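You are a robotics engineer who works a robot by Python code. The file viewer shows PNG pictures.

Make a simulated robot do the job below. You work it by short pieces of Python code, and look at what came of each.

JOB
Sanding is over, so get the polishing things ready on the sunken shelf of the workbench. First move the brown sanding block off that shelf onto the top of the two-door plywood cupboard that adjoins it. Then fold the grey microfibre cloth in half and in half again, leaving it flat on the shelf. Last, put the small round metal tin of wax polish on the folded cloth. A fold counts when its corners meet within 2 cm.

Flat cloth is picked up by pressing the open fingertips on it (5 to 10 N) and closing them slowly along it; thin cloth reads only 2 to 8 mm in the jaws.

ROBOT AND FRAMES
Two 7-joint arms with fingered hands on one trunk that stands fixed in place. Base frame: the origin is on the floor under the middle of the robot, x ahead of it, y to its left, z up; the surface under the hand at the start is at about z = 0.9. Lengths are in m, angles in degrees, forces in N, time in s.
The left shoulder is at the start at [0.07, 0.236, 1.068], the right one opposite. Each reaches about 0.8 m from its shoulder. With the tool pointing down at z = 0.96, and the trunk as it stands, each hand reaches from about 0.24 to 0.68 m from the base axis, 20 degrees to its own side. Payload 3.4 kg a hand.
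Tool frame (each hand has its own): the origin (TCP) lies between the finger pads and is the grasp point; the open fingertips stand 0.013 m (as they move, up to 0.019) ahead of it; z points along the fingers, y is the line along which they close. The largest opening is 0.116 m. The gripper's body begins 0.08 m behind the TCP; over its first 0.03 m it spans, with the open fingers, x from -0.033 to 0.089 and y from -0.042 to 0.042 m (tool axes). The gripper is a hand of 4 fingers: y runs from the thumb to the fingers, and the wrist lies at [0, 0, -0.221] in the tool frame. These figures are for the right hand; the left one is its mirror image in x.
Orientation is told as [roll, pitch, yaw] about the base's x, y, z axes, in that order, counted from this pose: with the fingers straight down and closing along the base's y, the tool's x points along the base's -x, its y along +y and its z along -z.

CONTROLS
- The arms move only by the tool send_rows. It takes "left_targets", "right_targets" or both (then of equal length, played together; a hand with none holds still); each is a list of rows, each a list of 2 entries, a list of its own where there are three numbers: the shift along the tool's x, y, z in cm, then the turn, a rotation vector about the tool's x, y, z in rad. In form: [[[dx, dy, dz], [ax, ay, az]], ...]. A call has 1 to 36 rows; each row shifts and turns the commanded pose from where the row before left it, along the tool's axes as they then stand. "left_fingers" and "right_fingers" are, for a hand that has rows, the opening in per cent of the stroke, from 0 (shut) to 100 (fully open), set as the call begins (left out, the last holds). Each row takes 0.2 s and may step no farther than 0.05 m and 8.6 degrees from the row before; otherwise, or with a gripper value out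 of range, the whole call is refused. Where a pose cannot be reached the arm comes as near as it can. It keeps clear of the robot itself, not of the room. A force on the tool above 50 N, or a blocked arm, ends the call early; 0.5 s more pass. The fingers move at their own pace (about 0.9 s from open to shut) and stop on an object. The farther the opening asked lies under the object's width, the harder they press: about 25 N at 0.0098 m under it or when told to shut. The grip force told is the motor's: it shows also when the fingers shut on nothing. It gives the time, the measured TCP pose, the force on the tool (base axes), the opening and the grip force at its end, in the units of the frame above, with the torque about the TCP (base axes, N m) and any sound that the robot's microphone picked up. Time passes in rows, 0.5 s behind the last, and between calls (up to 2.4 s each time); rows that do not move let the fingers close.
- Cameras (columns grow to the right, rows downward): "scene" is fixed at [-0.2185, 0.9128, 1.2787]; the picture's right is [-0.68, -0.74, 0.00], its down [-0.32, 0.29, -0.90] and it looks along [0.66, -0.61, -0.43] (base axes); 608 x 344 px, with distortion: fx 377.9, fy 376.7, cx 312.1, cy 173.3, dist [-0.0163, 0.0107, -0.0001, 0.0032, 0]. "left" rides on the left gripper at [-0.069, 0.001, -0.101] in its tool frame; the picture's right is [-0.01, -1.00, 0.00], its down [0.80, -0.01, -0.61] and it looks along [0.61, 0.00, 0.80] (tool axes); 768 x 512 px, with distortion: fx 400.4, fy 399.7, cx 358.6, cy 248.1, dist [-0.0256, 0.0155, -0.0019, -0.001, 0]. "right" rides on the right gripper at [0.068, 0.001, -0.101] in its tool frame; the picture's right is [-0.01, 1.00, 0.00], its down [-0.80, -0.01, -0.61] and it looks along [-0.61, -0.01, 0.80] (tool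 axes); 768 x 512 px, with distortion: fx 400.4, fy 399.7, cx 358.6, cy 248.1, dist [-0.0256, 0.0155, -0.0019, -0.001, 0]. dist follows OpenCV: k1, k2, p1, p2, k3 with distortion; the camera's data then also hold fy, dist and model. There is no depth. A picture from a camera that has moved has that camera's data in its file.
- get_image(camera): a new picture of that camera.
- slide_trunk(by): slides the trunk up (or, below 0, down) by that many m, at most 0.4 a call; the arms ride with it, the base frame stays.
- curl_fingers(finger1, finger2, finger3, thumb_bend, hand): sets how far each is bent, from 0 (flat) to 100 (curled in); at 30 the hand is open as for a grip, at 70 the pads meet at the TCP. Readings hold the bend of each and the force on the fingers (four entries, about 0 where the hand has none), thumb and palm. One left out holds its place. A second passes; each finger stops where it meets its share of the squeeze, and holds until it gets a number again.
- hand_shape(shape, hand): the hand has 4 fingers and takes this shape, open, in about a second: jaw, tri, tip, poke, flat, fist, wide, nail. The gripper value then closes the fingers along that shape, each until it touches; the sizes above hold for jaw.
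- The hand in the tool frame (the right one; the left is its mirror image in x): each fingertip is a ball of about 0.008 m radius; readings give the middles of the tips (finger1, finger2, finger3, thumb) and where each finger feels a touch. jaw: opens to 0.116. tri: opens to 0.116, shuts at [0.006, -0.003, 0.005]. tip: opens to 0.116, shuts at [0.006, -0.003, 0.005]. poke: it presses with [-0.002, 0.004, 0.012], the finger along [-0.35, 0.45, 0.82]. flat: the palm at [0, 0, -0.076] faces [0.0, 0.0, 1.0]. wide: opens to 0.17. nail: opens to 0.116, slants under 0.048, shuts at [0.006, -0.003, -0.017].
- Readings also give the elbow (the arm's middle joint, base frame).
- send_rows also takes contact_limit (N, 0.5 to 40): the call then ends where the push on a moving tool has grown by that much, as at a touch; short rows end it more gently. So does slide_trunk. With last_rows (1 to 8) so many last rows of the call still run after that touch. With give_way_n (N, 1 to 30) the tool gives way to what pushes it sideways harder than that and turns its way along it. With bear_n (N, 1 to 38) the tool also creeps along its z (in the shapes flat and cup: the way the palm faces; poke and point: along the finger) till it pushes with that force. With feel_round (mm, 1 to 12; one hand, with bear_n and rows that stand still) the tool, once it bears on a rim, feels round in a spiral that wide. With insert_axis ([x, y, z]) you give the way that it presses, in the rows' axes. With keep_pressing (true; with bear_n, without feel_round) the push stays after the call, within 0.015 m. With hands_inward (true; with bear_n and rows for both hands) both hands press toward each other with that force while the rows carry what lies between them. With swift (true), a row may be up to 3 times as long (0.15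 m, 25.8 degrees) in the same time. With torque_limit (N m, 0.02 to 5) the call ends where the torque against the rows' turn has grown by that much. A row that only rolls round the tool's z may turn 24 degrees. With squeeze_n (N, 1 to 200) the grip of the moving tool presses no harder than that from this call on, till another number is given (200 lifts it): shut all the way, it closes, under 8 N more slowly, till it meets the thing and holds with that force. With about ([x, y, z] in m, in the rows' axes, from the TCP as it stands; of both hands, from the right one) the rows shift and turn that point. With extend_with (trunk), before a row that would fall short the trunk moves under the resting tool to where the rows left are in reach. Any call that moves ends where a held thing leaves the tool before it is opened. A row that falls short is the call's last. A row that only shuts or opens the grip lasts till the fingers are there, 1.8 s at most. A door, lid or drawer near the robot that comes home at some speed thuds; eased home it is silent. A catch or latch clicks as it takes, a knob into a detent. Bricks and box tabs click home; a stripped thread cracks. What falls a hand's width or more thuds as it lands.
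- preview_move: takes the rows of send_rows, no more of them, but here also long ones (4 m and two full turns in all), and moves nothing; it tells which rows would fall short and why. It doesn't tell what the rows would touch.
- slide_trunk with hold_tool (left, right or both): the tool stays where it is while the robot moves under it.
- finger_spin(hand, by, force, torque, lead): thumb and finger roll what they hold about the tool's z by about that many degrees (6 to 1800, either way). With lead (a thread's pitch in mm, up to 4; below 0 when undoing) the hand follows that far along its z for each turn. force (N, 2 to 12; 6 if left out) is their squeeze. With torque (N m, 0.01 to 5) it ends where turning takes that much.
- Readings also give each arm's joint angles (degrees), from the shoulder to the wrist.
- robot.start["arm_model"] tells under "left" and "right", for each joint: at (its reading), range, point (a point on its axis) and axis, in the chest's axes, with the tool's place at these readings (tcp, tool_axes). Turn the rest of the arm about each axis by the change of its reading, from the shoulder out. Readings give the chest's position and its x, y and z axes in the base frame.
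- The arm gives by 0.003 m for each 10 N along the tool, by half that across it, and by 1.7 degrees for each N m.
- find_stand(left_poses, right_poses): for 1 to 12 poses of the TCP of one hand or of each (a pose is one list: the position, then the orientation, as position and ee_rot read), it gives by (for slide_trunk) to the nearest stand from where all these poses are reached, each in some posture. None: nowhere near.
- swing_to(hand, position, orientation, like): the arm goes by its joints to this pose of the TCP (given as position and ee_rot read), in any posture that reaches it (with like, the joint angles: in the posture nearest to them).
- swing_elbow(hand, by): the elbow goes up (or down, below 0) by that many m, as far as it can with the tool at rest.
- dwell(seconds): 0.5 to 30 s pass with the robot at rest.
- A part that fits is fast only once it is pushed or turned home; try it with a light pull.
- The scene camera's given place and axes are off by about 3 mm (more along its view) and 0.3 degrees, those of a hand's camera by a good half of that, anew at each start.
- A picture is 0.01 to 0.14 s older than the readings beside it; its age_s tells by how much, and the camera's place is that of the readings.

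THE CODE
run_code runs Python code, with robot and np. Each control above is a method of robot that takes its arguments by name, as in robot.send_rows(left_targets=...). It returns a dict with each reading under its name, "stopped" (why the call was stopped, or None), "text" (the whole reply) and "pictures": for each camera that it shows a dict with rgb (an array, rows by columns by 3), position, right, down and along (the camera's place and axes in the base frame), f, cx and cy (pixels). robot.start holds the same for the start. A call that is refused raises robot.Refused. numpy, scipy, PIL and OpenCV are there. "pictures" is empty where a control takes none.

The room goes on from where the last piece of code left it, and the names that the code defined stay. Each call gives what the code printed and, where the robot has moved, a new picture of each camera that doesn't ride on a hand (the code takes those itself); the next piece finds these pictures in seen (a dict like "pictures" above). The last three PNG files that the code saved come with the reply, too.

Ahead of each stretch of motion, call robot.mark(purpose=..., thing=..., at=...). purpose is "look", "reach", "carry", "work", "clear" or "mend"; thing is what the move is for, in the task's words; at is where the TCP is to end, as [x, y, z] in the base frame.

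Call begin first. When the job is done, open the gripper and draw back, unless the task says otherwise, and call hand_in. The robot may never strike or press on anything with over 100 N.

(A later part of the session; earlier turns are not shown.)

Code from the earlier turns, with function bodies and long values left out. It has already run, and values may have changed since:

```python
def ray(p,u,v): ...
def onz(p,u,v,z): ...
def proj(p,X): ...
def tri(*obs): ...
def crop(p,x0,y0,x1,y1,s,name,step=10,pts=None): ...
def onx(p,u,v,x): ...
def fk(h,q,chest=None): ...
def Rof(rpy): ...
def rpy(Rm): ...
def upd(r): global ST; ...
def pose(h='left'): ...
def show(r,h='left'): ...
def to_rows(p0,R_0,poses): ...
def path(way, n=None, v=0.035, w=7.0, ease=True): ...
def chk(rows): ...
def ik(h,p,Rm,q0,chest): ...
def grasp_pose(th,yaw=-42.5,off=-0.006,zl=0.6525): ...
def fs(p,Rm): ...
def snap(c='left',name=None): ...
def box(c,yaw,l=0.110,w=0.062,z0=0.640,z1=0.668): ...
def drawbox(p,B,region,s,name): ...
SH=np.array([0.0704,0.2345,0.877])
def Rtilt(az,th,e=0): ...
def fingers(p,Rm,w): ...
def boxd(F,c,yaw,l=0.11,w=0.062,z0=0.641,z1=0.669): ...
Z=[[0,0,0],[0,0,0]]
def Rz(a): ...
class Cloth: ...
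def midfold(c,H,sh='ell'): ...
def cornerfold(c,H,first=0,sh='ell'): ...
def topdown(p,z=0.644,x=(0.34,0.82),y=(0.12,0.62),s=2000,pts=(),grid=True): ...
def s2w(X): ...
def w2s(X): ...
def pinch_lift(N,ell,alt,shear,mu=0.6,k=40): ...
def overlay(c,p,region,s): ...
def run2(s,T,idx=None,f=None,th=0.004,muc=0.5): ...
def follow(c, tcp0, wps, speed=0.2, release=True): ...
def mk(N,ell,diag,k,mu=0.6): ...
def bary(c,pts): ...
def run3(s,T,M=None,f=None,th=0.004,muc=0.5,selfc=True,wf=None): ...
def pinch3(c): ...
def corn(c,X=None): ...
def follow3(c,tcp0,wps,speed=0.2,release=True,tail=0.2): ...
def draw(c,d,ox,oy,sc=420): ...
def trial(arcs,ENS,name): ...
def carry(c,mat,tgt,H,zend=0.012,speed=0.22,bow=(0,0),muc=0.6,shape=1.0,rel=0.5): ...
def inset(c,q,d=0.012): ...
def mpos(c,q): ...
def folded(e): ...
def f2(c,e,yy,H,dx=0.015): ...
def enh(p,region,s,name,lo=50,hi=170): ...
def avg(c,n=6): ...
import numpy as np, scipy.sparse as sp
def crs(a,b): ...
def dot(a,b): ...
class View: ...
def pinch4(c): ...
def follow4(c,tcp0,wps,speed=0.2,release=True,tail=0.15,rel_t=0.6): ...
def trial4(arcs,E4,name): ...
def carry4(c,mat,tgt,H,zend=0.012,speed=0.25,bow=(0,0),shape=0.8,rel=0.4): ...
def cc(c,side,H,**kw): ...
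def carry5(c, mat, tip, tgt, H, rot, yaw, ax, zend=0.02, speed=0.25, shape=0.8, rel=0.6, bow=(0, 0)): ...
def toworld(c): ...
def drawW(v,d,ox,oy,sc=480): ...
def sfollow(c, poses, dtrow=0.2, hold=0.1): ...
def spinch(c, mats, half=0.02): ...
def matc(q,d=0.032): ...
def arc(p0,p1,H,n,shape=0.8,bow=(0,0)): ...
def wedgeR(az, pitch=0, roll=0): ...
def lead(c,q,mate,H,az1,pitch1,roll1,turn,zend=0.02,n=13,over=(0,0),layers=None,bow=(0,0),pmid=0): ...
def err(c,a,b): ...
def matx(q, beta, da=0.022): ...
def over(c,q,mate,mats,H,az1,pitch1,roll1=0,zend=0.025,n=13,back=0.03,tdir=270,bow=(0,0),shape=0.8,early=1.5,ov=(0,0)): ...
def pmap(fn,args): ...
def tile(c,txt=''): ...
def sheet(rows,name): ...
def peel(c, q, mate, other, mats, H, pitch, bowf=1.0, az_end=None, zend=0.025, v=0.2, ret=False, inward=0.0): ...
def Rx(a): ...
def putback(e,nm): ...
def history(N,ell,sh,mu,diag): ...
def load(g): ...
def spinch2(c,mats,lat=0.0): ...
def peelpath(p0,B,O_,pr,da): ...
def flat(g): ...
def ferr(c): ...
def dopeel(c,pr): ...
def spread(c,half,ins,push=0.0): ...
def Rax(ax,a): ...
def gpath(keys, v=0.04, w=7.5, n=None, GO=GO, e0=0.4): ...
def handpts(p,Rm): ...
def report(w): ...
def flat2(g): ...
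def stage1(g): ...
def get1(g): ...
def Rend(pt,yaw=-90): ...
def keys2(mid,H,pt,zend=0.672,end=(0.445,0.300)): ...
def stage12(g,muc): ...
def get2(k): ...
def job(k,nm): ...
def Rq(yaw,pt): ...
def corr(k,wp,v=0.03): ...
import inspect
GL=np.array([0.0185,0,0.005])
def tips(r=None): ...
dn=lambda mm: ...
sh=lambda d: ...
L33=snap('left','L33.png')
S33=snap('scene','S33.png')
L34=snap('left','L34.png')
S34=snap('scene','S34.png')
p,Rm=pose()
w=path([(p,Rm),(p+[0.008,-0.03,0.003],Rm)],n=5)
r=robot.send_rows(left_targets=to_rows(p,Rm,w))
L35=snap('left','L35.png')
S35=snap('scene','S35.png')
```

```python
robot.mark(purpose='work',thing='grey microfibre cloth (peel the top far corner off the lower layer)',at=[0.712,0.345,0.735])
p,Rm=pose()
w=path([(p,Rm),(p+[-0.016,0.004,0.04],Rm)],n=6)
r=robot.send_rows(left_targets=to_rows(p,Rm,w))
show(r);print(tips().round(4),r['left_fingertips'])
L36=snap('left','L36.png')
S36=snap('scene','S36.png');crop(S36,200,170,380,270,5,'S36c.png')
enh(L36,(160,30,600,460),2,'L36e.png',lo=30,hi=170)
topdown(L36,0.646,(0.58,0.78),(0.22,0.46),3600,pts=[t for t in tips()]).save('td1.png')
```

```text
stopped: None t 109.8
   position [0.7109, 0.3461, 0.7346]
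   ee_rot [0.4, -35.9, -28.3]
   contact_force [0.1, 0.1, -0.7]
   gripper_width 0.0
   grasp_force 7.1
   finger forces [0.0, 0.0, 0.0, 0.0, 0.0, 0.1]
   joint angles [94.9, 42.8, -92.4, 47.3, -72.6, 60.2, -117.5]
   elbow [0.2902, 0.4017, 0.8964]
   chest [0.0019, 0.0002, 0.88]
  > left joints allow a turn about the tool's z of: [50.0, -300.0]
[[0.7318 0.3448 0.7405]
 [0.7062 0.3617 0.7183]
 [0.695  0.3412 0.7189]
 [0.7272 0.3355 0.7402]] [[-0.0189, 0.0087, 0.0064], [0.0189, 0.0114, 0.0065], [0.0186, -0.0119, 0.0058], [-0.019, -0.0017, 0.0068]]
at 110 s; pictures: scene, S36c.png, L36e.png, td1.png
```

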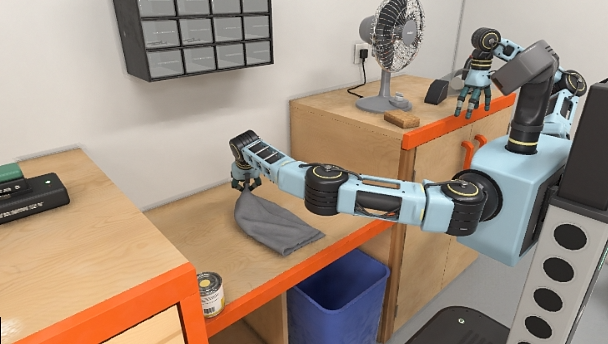

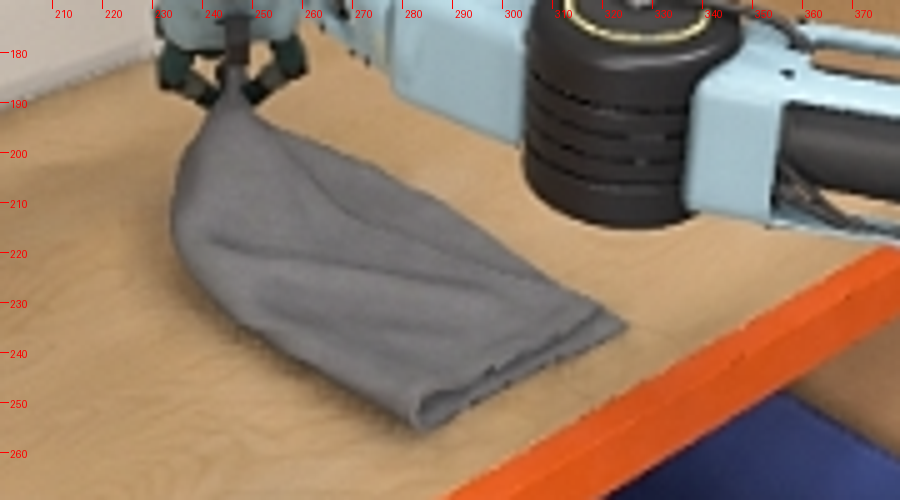

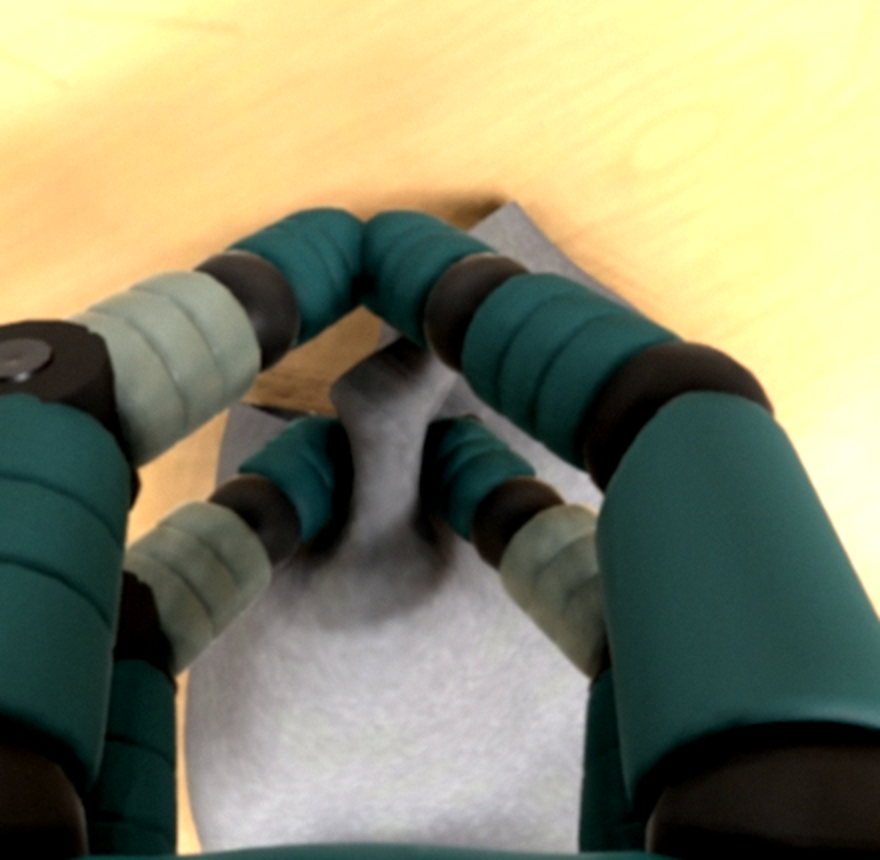

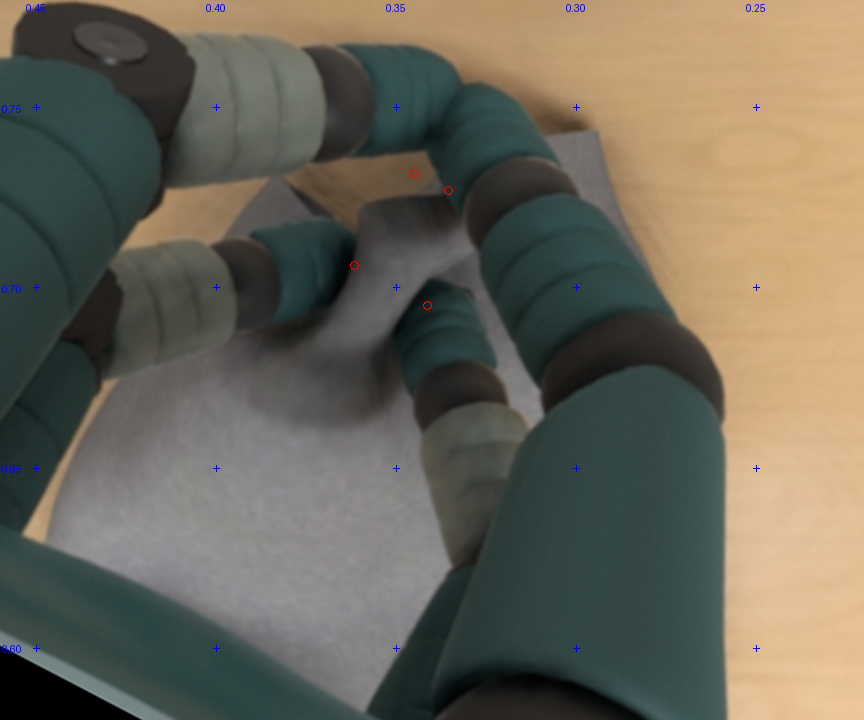

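```python
robot.mark(purpose='mend',thing='grey microfibre cloth (lay both layers back down)',at=[0.729,0.345,0.669])
p,Rm=pose()
w=path([(p,Rm),(np.array([0.7265,0.343,0.695]),Rm),(np.array([0.730,0.343,0.6705]),Rm)],n=9)
r=robot.send_rows(left_targets=to_rows(p,Rm,w)+[Z,Z],contact_limit=4)
show(r);print(tips().round(4),r['left_fingertips'],r.get('left_mean force'))
L37=snap('left','L37.png')
S37=snap('scene','S37.png');crop(S37,200,170,380,270,5,'S37c.png')
enh(L37,(160,30,600,460),2,'L37e.png',lo=30,hi=170)
topdown(L37,0.646,(0.58,0.78),(0.22,0.46),3600,pts=[t for t in tips()]).save('td1.png')
```

```text
stopped: None t 113.2
   position [0.7314, 0.342, 0.6699]
   ee_rot [0.5, -35.9, -28.3]
   contact_force [0.6, 1.2, 2.4]
   gripper_width 0.0
   grasp_force 7.1
   finger forces [0.0, 0.0, 0.1, 0.0, 0.0, 0.0]
   joint angles [86.9, 34.1, -90.0, 32.6, -69.8, 56.2, -126.5]
   elbow [0.3094, 0.3668, 0.867]
   chest [0.0017, 0.0001, 0.88]
  > left joints allow a turn about the tool's z of: [40.0, -300.0]
[[0.7523 0.3407 0.6759]
 [0.7267 0.3576 0.6536]
 [0.7156 0.3371 0.6542]
 [0.7477 0.3314 0.6755]] [[-0.0189, 0.0087, 0.0064], [0.0189, 0.0114, 0.0065], [0.0186, -0.0119, 0.0058], [-0.019, -0.0017, 0.0068]] [0.1, 0.39, 1.34]
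at 113 s; pictures: scene, S37c.png, L37e.png, td1.png
```

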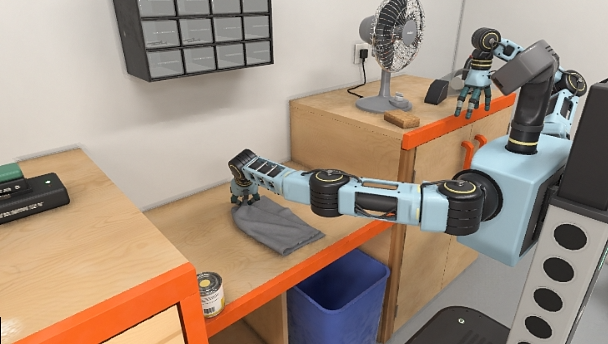

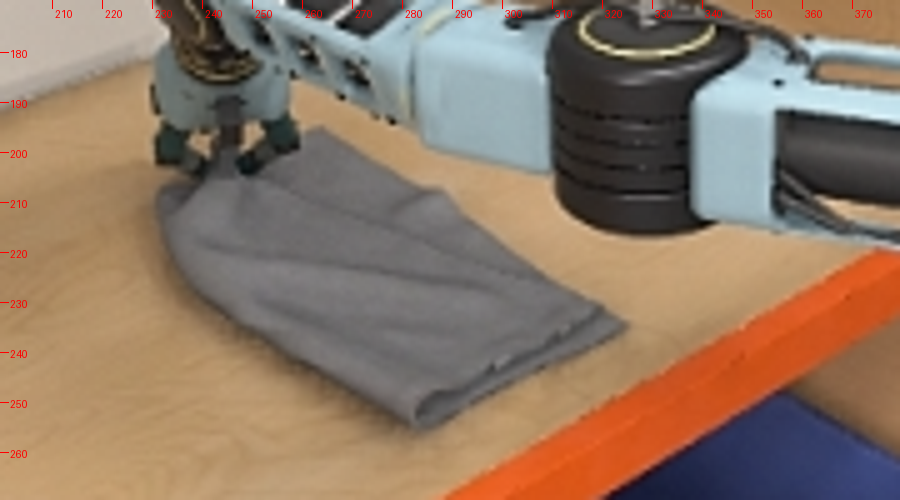

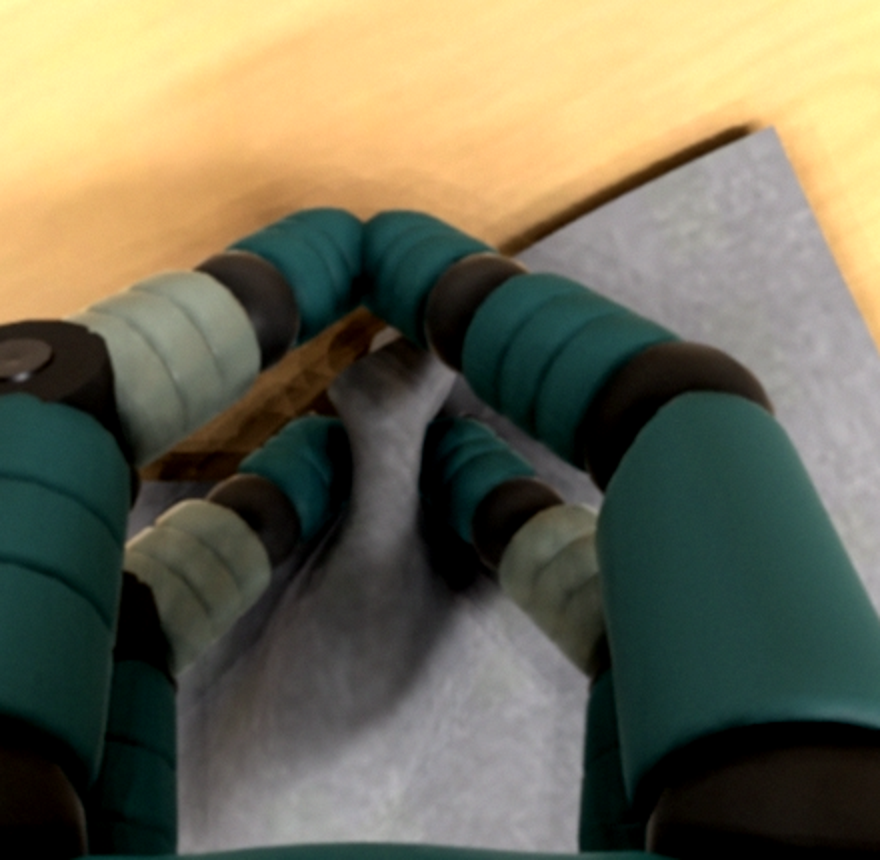

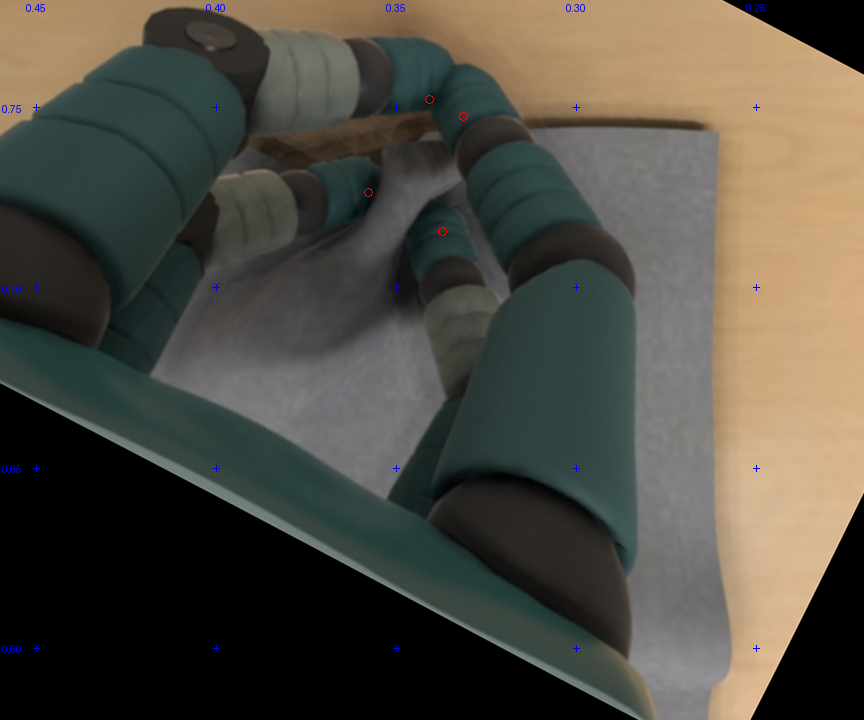

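```python
p,Rm=pose()
r=robot.send_rows(left_targets=[sh([0.001,0,-0.001]),sh([0.001,0,-0.0005]),Z,Z],left_fingers=38)
show(r);print(tips().round(4),r['left_fingertips'],r.get('left_mean force'))
L38=snap('left','L38.png')
S38=snap('scene','S38.png');crop(S38,210,175,300,235,10,'S38c.png')
enh(L38,(160,30,600,460),2,'L38e.png',lo=30,hi=170)
topdown(L38,0.646,(0.58,0.78),(0.22,0.46),3600,pts=[t for t in tips()]).save('td1.png')
```

```text
stopped: None t 114.2
   position [0.7339, 0.3425, 0.668]
   ee_rot [0.4, -35.9, -28.3]
   contact_force [-0.8, 1.2, 0.2]
   gripper_width 0.0442
   grasp_force 0.0
   finger forces [0.0, 0.0, 0.0, 0.0, 0.0, 0.0]
   joint angles [86.7, 32.8, -89.6, 30.2, -69.4, 56.5, -127.7]
   elbow [0.3146, 0.3605, 0.8639]
   chest [0.0019, 0.0001, 0.88]
  > left joints allow a turn about the tool's z of: [40.0, -300.0]
[[0.7647 0.3605 0.6756]
 [0.7362 0.3753 0.6541]
 [0.7072 0.3208 0.6539]
 [0.7356 0.3073 0.6744]] [[-0.0195, 0.0304, 0.005], [0.0191, 0.0299, 0.0035], [0.019, -0.0318, 0.0034], [-0.0185, -0.0302, 0.0053]] [-0.23, 0.14, 0.08]
at 114 s; pictures: scene, S38c.png, L38e.png, td1.png
```

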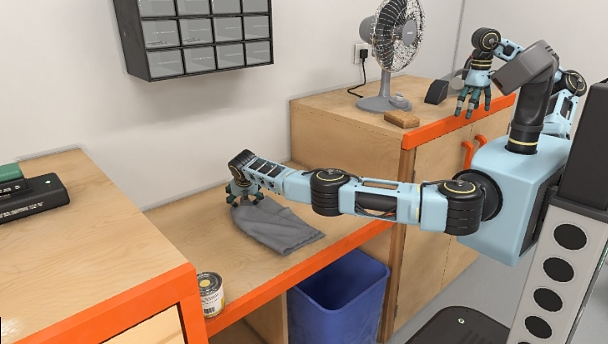

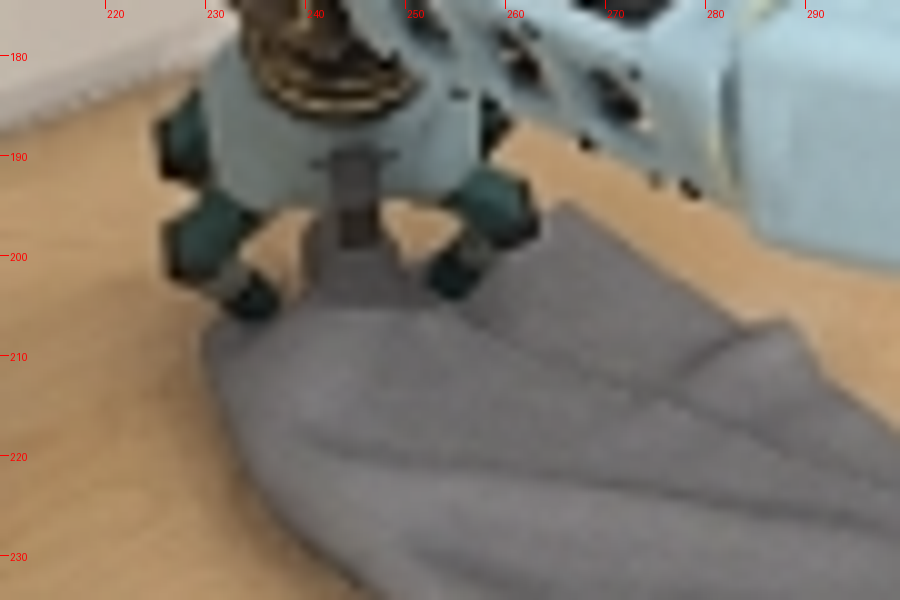

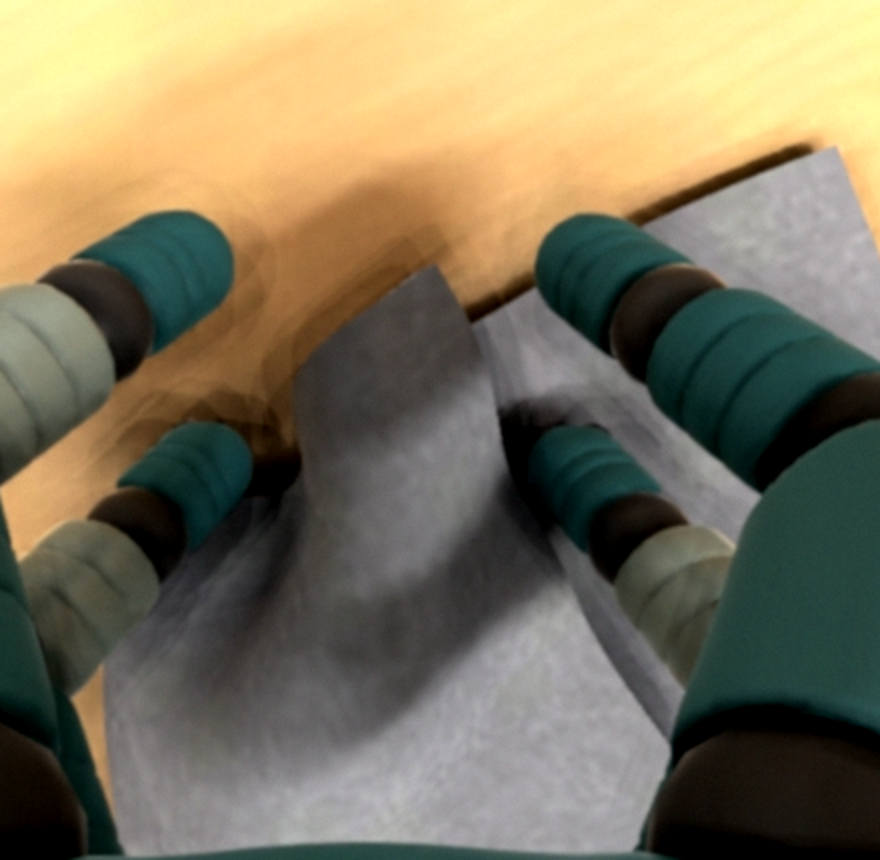

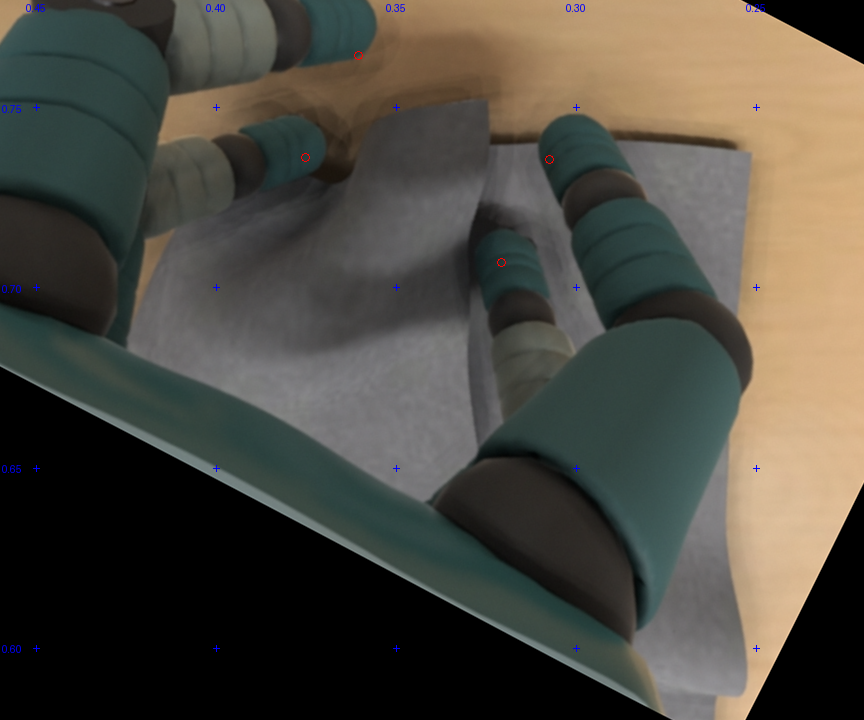

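```python
p,Rm=pose()
T=tips(); 
Rn=Rax(Rm[:,0]*[1,1,0]/np.linalg.norm(Rm[:2,0]),-3.0)@Rm
# which sign lifts the left ball?
bl=np.array([0.019,0.030,0.004]);br=np.array([0.019,-0.031,0.004])
for s_ in(3,-3):
    Q=Rax(Rm[:,0]*[1,1,0]/np.linalg.norm(Rm[:2,0]),s_)@Rm; print(s_,(Q@bl-Q@br)[2],rpy(Q))
```

```text
3 -0.002847926485980184 [ -3.3017 -35.8432 -26.1304]
-3 0.003536904578037958 [  4.1017 -35.8432 -30.4696]
at 114 s; pictures: none, as the robot has not moved
```

```python
robot.mark(purpose='mend',thing='grey microfibre cloth (draw the lower layer flat)',at=[0.731,0.332,0.667])
p,Rm=pose()
g0=p+Rm@GL
Q=Rax(Rm[:,0]*[1,1,0],-3.0)@Rm
g1=g0+[0,0,-0.001]
r=robot.send_rows(left_targets=to_rows(p,Rm,[(g1-Q@GL,Q)]))
upd(r);print(tips().round(4),r['left_contact_force'])
yh=Q[:,1]*[1,1,0];yh/=np.linalg.norm(yh)
g2=g1-0.0115*yh+[0.002,0,0.0005]
r=robot.send_rows(left_targets=to_rows(g1-Q@GL,Q,[(g2-Q@GL,Q)])+[Z,Z],left_fingers=58)
show(r);print(tips().round(4),r['left_fingertips'],r.get('left_mean force'))
L39=snap('left','L39.png')
S39=snap('scene','S39.png');crop(S39,210,175,300,235,10,'S39c.png')
enh(L39,(160,30,640,460),2,'L39e.png',lo=30,hi=170)
topdown(L39,0.646,(0.58,0.78),(0.20,0.44),3600,pts=[t for t in tips()]).save('td1.png')
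```

```text
[[0.7639 0.3588 0.6767]
 [0.7373 0.3749 0.655 ]
 [0.7081 0.3218 0.6516]
 [0.7349 0.3058 0.6725]] [0.0, -0.6, 1.3]
stopped: None t 116.2
   position [0.7289, 0.3314, 0.6666]
   ee_rot [3.9, -35.9, -30.4]
   contact_force [-0.3, 0.9, 1.8]
   gripper_width 0.069
   grasp_force 0.1
   finger forces [0.1, 0.0, 0.0, 0.0, 0.0, 0.1]
   joint angles [89.3, 37.3, -96.9, 42.1, -70.4, 51.0, -120.4]
   elbow [0.3049, 0.3783, 0.8737]
   chest [0.0018, 0.0001, 0.8795]
  > left joints allow a turn about the tool's z of: [50.0, -300.0]
[[0.7642 0.3595 0.6762]
 [0.7375 0.3736 0.654 ]
 [0.6956 0.2967 0.6498]
 [0.7259 0.2864 0.6715]] [[-0.0188, 0.0419, 0.0046], [0.0187, 0.0405, 0.0048], [0.0189, -0.0471, 0.0039], [-0.0192, -0.0408, 0.0051]] [0.21, -0.14, 1.44]
at 116 s; pictures: scene, S39c.png, L39e.png, td1.png
```

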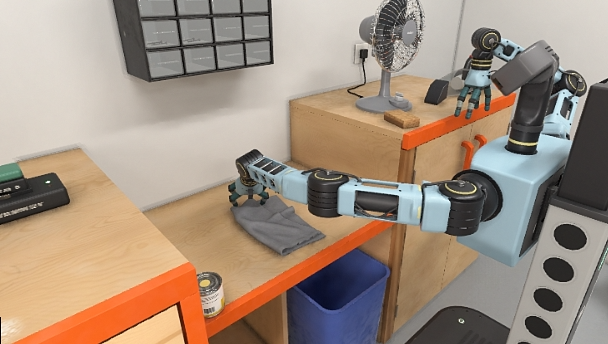

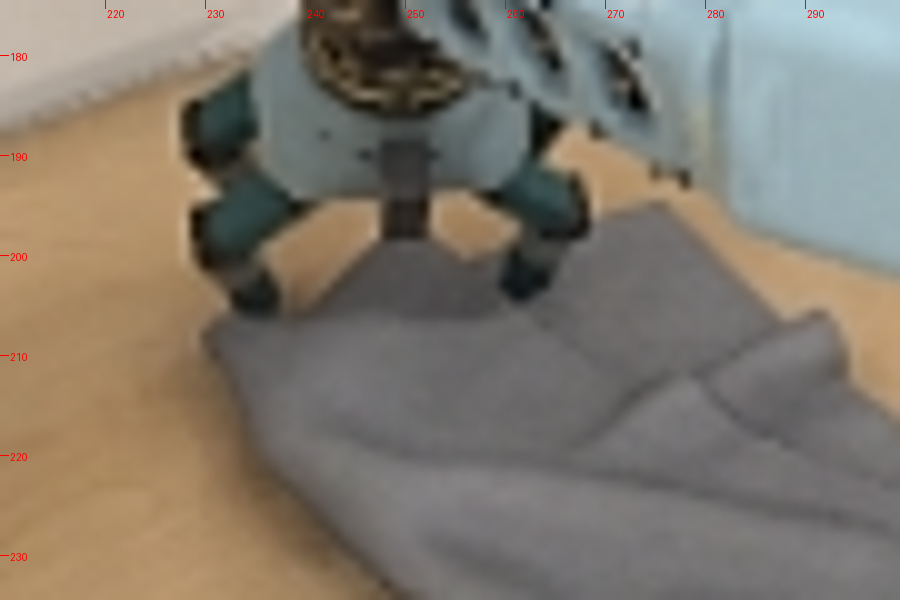

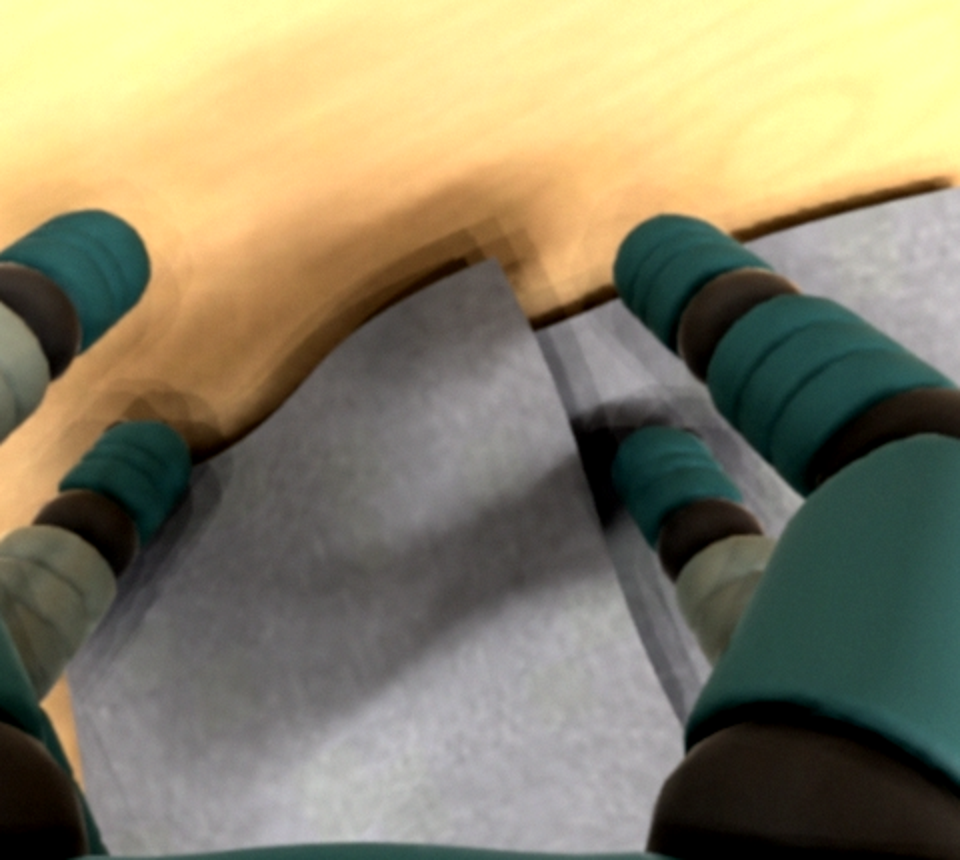

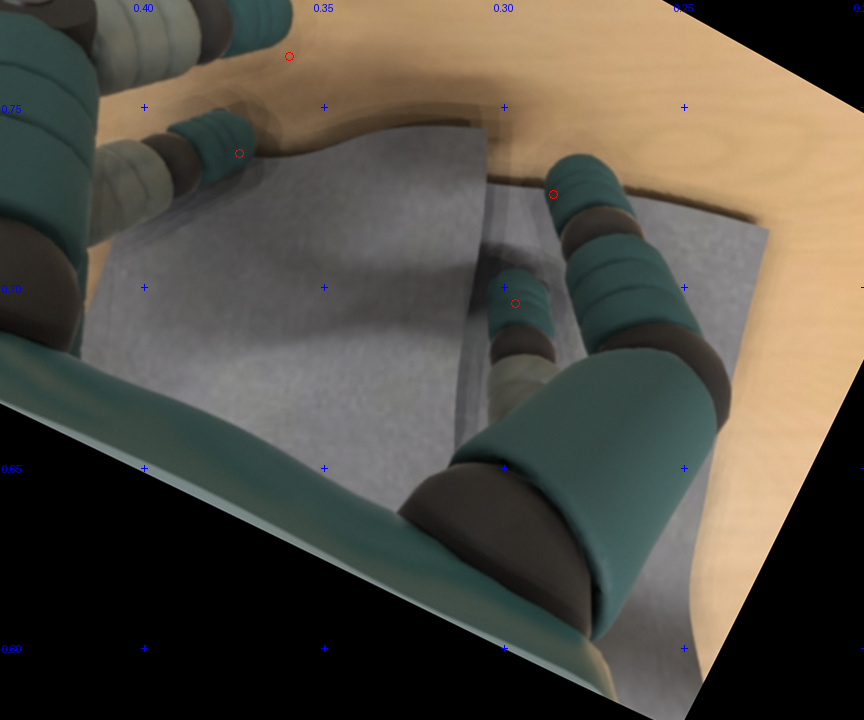

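```python
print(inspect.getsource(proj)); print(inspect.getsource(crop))
pts=[]
for nm,(u,v) in dict(B=(160+495/2,30+257/2),e1=(160+400/2,30+297/2),e2=(160+330/2,30+353/2),e3=(160+270/2,30+415/2),r1=(160+575/2,30+440/2),r2=(160+630/2,30+610/2),r3=(160+680/2,30+720/2)).items():
    for z in(0.649,0.657,0.665):
        P=onz(L39,u,v,z);print(nm,z,P.round(4),np.round(proj(S39,P),1));pts.append(P)
enh(S39,(220,185,300,235),12,'S39e.png',lo=60,hi=170)
crop(S39,220,185,300,235,12,'S39c.png',pts=pts)
```

```text
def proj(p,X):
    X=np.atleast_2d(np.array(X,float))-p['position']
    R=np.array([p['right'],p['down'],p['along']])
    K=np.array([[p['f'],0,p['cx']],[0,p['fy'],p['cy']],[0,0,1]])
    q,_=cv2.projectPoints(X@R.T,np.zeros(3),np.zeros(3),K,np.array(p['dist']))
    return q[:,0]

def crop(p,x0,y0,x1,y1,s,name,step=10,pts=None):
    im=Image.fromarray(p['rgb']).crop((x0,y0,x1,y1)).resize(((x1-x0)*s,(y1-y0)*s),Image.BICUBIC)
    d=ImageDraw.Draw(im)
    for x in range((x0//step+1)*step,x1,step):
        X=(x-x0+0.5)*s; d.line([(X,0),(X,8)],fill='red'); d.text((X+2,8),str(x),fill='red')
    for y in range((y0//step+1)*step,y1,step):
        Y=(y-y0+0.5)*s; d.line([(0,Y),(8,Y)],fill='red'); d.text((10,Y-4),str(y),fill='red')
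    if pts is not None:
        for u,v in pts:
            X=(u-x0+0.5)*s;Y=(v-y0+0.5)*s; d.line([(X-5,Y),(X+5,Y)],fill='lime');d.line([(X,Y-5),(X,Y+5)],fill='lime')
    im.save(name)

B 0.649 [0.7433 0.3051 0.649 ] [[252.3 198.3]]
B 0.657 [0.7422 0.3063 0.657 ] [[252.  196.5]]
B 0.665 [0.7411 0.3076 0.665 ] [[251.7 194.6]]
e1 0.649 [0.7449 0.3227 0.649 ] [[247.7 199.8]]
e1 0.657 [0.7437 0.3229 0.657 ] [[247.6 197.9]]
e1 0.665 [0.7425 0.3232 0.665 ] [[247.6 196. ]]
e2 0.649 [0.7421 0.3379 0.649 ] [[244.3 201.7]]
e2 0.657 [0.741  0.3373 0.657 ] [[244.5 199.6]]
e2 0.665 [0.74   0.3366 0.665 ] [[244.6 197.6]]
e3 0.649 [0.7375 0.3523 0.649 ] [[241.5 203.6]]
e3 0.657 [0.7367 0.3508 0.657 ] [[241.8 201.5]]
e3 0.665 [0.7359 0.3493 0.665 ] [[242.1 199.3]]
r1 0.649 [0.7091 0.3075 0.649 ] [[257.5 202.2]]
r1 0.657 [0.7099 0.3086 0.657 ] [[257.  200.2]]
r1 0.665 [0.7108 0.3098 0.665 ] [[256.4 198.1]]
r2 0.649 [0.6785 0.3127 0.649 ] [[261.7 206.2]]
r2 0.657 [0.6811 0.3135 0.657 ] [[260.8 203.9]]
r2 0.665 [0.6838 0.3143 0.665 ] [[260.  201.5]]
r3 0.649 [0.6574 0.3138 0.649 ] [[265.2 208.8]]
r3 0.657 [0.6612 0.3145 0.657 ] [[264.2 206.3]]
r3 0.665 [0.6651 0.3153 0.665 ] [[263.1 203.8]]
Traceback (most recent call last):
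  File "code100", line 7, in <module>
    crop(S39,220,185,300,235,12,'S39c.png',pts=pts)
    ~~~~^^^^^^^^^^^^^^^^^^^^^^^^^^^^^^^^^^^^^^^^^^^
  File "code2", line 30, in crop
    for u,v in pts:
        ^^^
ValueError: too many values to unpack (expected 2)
at 116 s; pictures: S39e.png
```

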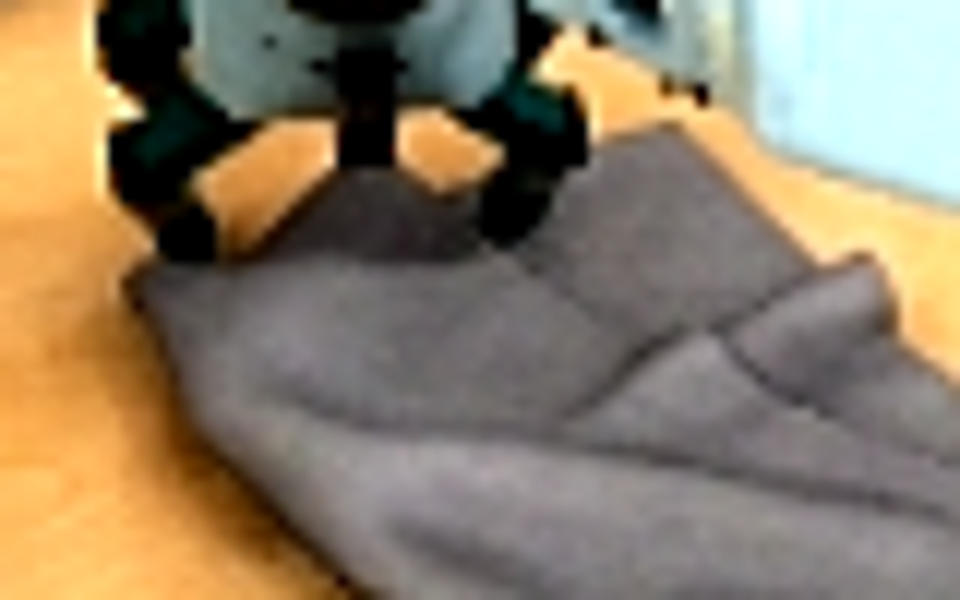

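```python
robot.mark(purpose='reach',thing='grey microfibre cloth (top far corner)',at=[0.730,0.328,0.673])
GC=np.array([0.019,0,0.006])
RB=Rof([0,-39,-34])
cB=np.array([0.7208,0.3335,0.6563])
p,Rm=pose()
tp=cB-RB@GC
print(tp,np.linalg.norm(tp-0.2214*RB[:,2]-SH))
g0=p+Rm@GC
w=[(g0+[0.0005,0,0.005]-Rof([0.5,-36.5,-29])@GC,Rof([0.5,-36.5,-29])),(cB+[0,0,0.002]-Rof([0,-38,-33])@GC,Rof([0,-38,-33])),(tp,RB)]
rows=to_rows(p,Rm,w)+[Z,Z];print(chk(rows))
print(robot.preview_move(left_targets=rows)['text'][:300])
r=robot.send_rows(left_targets=rows)
show(r);print(tips().round(4),r['left_fingertips'],r.get('left_mean force'))
L40=snap('left','L40.png')
enh(L40,(160,30,640,460),2,'L40e.png',lo=30,hi=170)
topdown(L40,0.649,(0.58,0.78),(0.20,0.44),3600,pts=[t for t in tips()]).save('td1.png')
```

```text
[0.7299 0.3274 0.6729] 0.5710716400113776
(5, np.float64(0.5601949836534306), np.float64(4.573866255185246))
every row is in reach
left fingertips at the last pose, as now bent (base frame): [[0.769, 0.352, 0.683], [0.744, 0.368, 0.659], [0.694, 0.295, 0.659], [0.723, 0.284, 0.683]]
stopped: None t 117.5
   position [0.73, 0.3274, 0.6749]
   ee_rot [0.0, -38.8, -34.2]
   contact_force [-0.6, -0.4, -1.2]
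   gripper_width 0.0669
   grasp_force 0.0
   finger forces [0.0, 0.0, 0.0, 0.1, 0.0, 0.1]
   joint angles [86.8, 34.3, -90.4, 32.3, -63.2, 56.4, -135.0]
   elbow [0.3133, 0.3666, 0.8683]
   chest [0.0019, 0.0001, 0.8795]
  > left joints allow a turn about the tool's z of: [30.0, -310.0]
[[0.7681 0.3522 0.6831]
 [0.7432 0.3674 0.6594]
 [0.698  0.2994 0.6586]
 [0.7221 0.2834 0.683 ]] [[-0.0188, 0.0419, 0.0046], [0.0187, 0.0405, 0.0048], [0.0186, -0.0411, 0.006], [-0.0192, -0.0408, 0.0051]] [0.26, 0.05, -0.07]
at 117 s; pictures: scene, L40.png, L40e.png, td1.png
```

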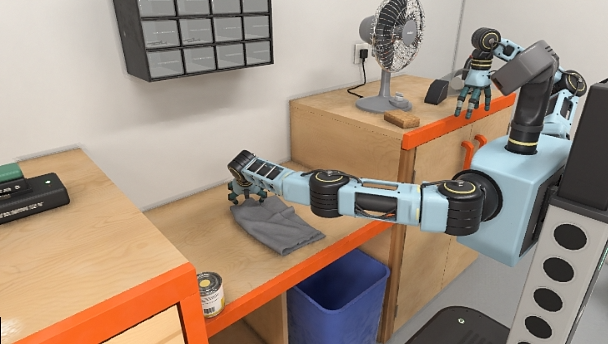

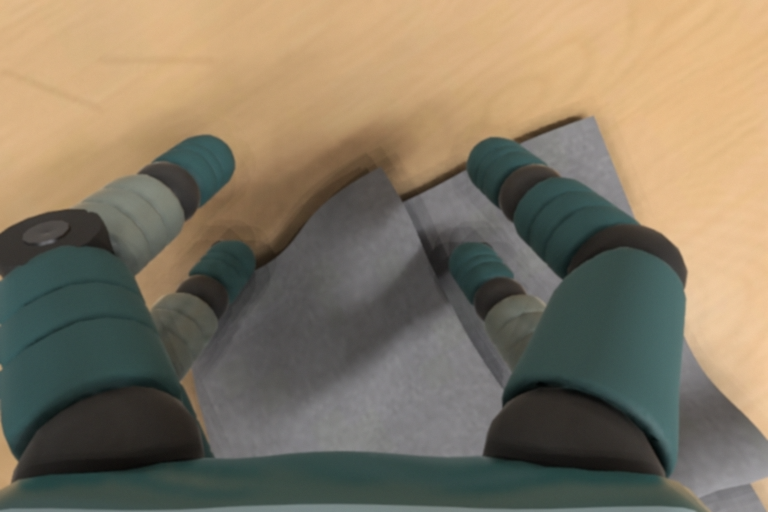

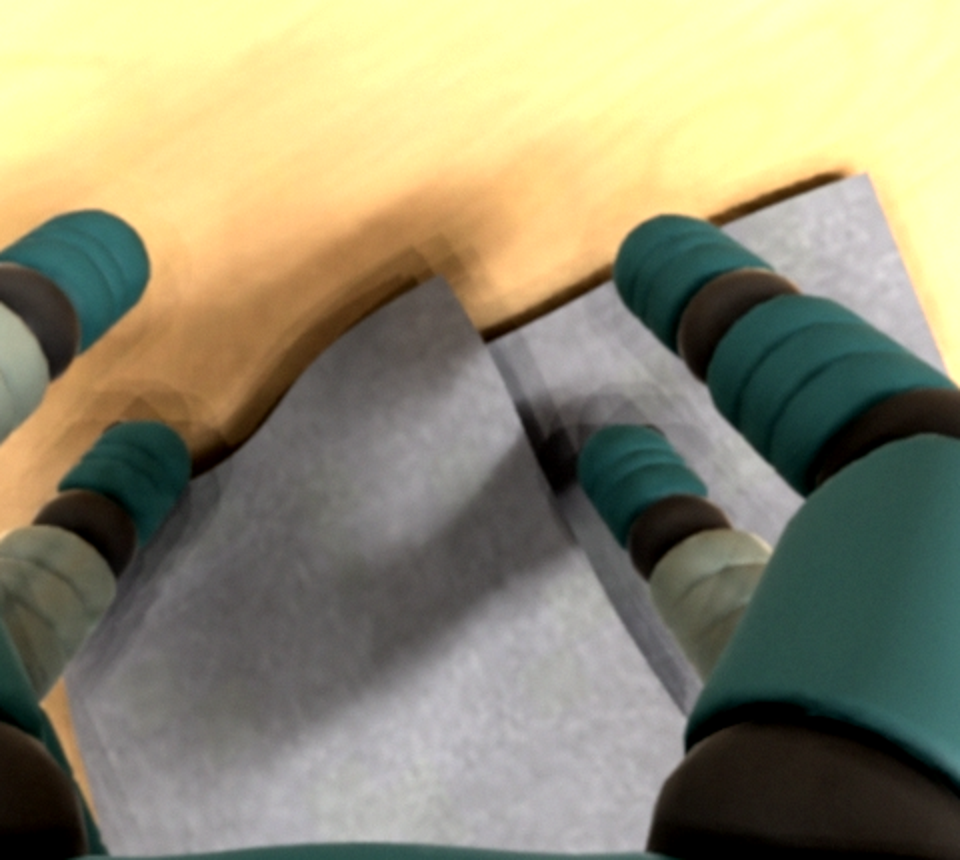

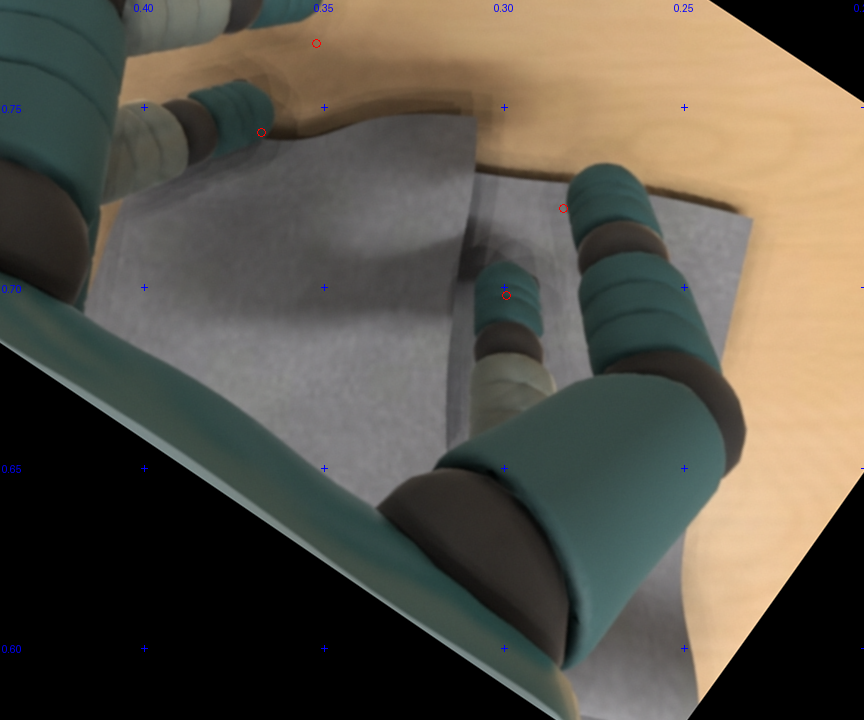

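```python
p,Rm=pose()
r=robot.send_rows(left_targets=[sh([0.004,0.004,-0.002]),Z,Z])
upd(r);T=tips();print(T.round(4),r.get('left_mean force'))
if 0.6552<T[2,2]<0.658 and 0.6552<T[1,2]<0.6588:
    robot.mark(purpose='work',thing='grey microfibre cloth (pinch the top far corner alone)',at=[0.734,0.331,0.673])
    r=robot.send_rows(left_targets=[Z]*4,left_fingers=0,squeeze_n=7)
    show(r);print(tips().round(4),r['left_fingertips'],r.get('left_mean force'))
L41=snap('left','L41.png')
S41=snap('scene','S41.png');crop(S41,200,170,380,270,5,'S41c.png')
enh(L41,(160,30,640,460),2,'L41e.png',lo=30,hi=170)
topdown(L41,0.649,(0.58,0.78),(0.20,0.44),3600,pts=[t for t in tips()]).save('td1.png')
```

```text
[[0.7726 0.357  0.6815]
 [0.7477 0.3722 0.6579]
 [0.7025 0.3043 0.6571]
 [0.7265 0.2883 0.6815]] [0.24, 0.01, -0.38]
stopped: None t 121.5
   position [0.7346, 0.3322, 0.6736]
   ee_rot [0.0, -38.8, -34.1]
   contact_force [0.3, 1.2, 0.0]
   gripper_width 0.0
   grasp_force 6.7
   finger forces [0.1, 0.0, 0.1, 0.0, 0.1, 0.1]
   joint angles [86.4, 31.0, -89.3, 25.4, -62.1, 58.1, -138.7]
   elbow [0.3169, 0.3541, 0.8661]
   chest [0.0019, 0.0001, 0.8795]
  > left joints allow a turn about the tool's z of: [30.0, -310.0]
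[[0.7541 0.3287 0.6802]
 [0.7316 0.3478 0.6574]
 [0.719  0.3281 0.6573]
 [0.748  0.3194 0.6824]] [[-0.0183, 0.008, 0.0062], [0.0189, 0.0113, 0.0056], [0.0185, -0.0121, 0.0061], [-0.0197, -0.0031, 0.0046]] [-0.02, 0.13, 0.01]
at 122 s; pictures: scene, S41c.png, L41e.png, td1.png
```

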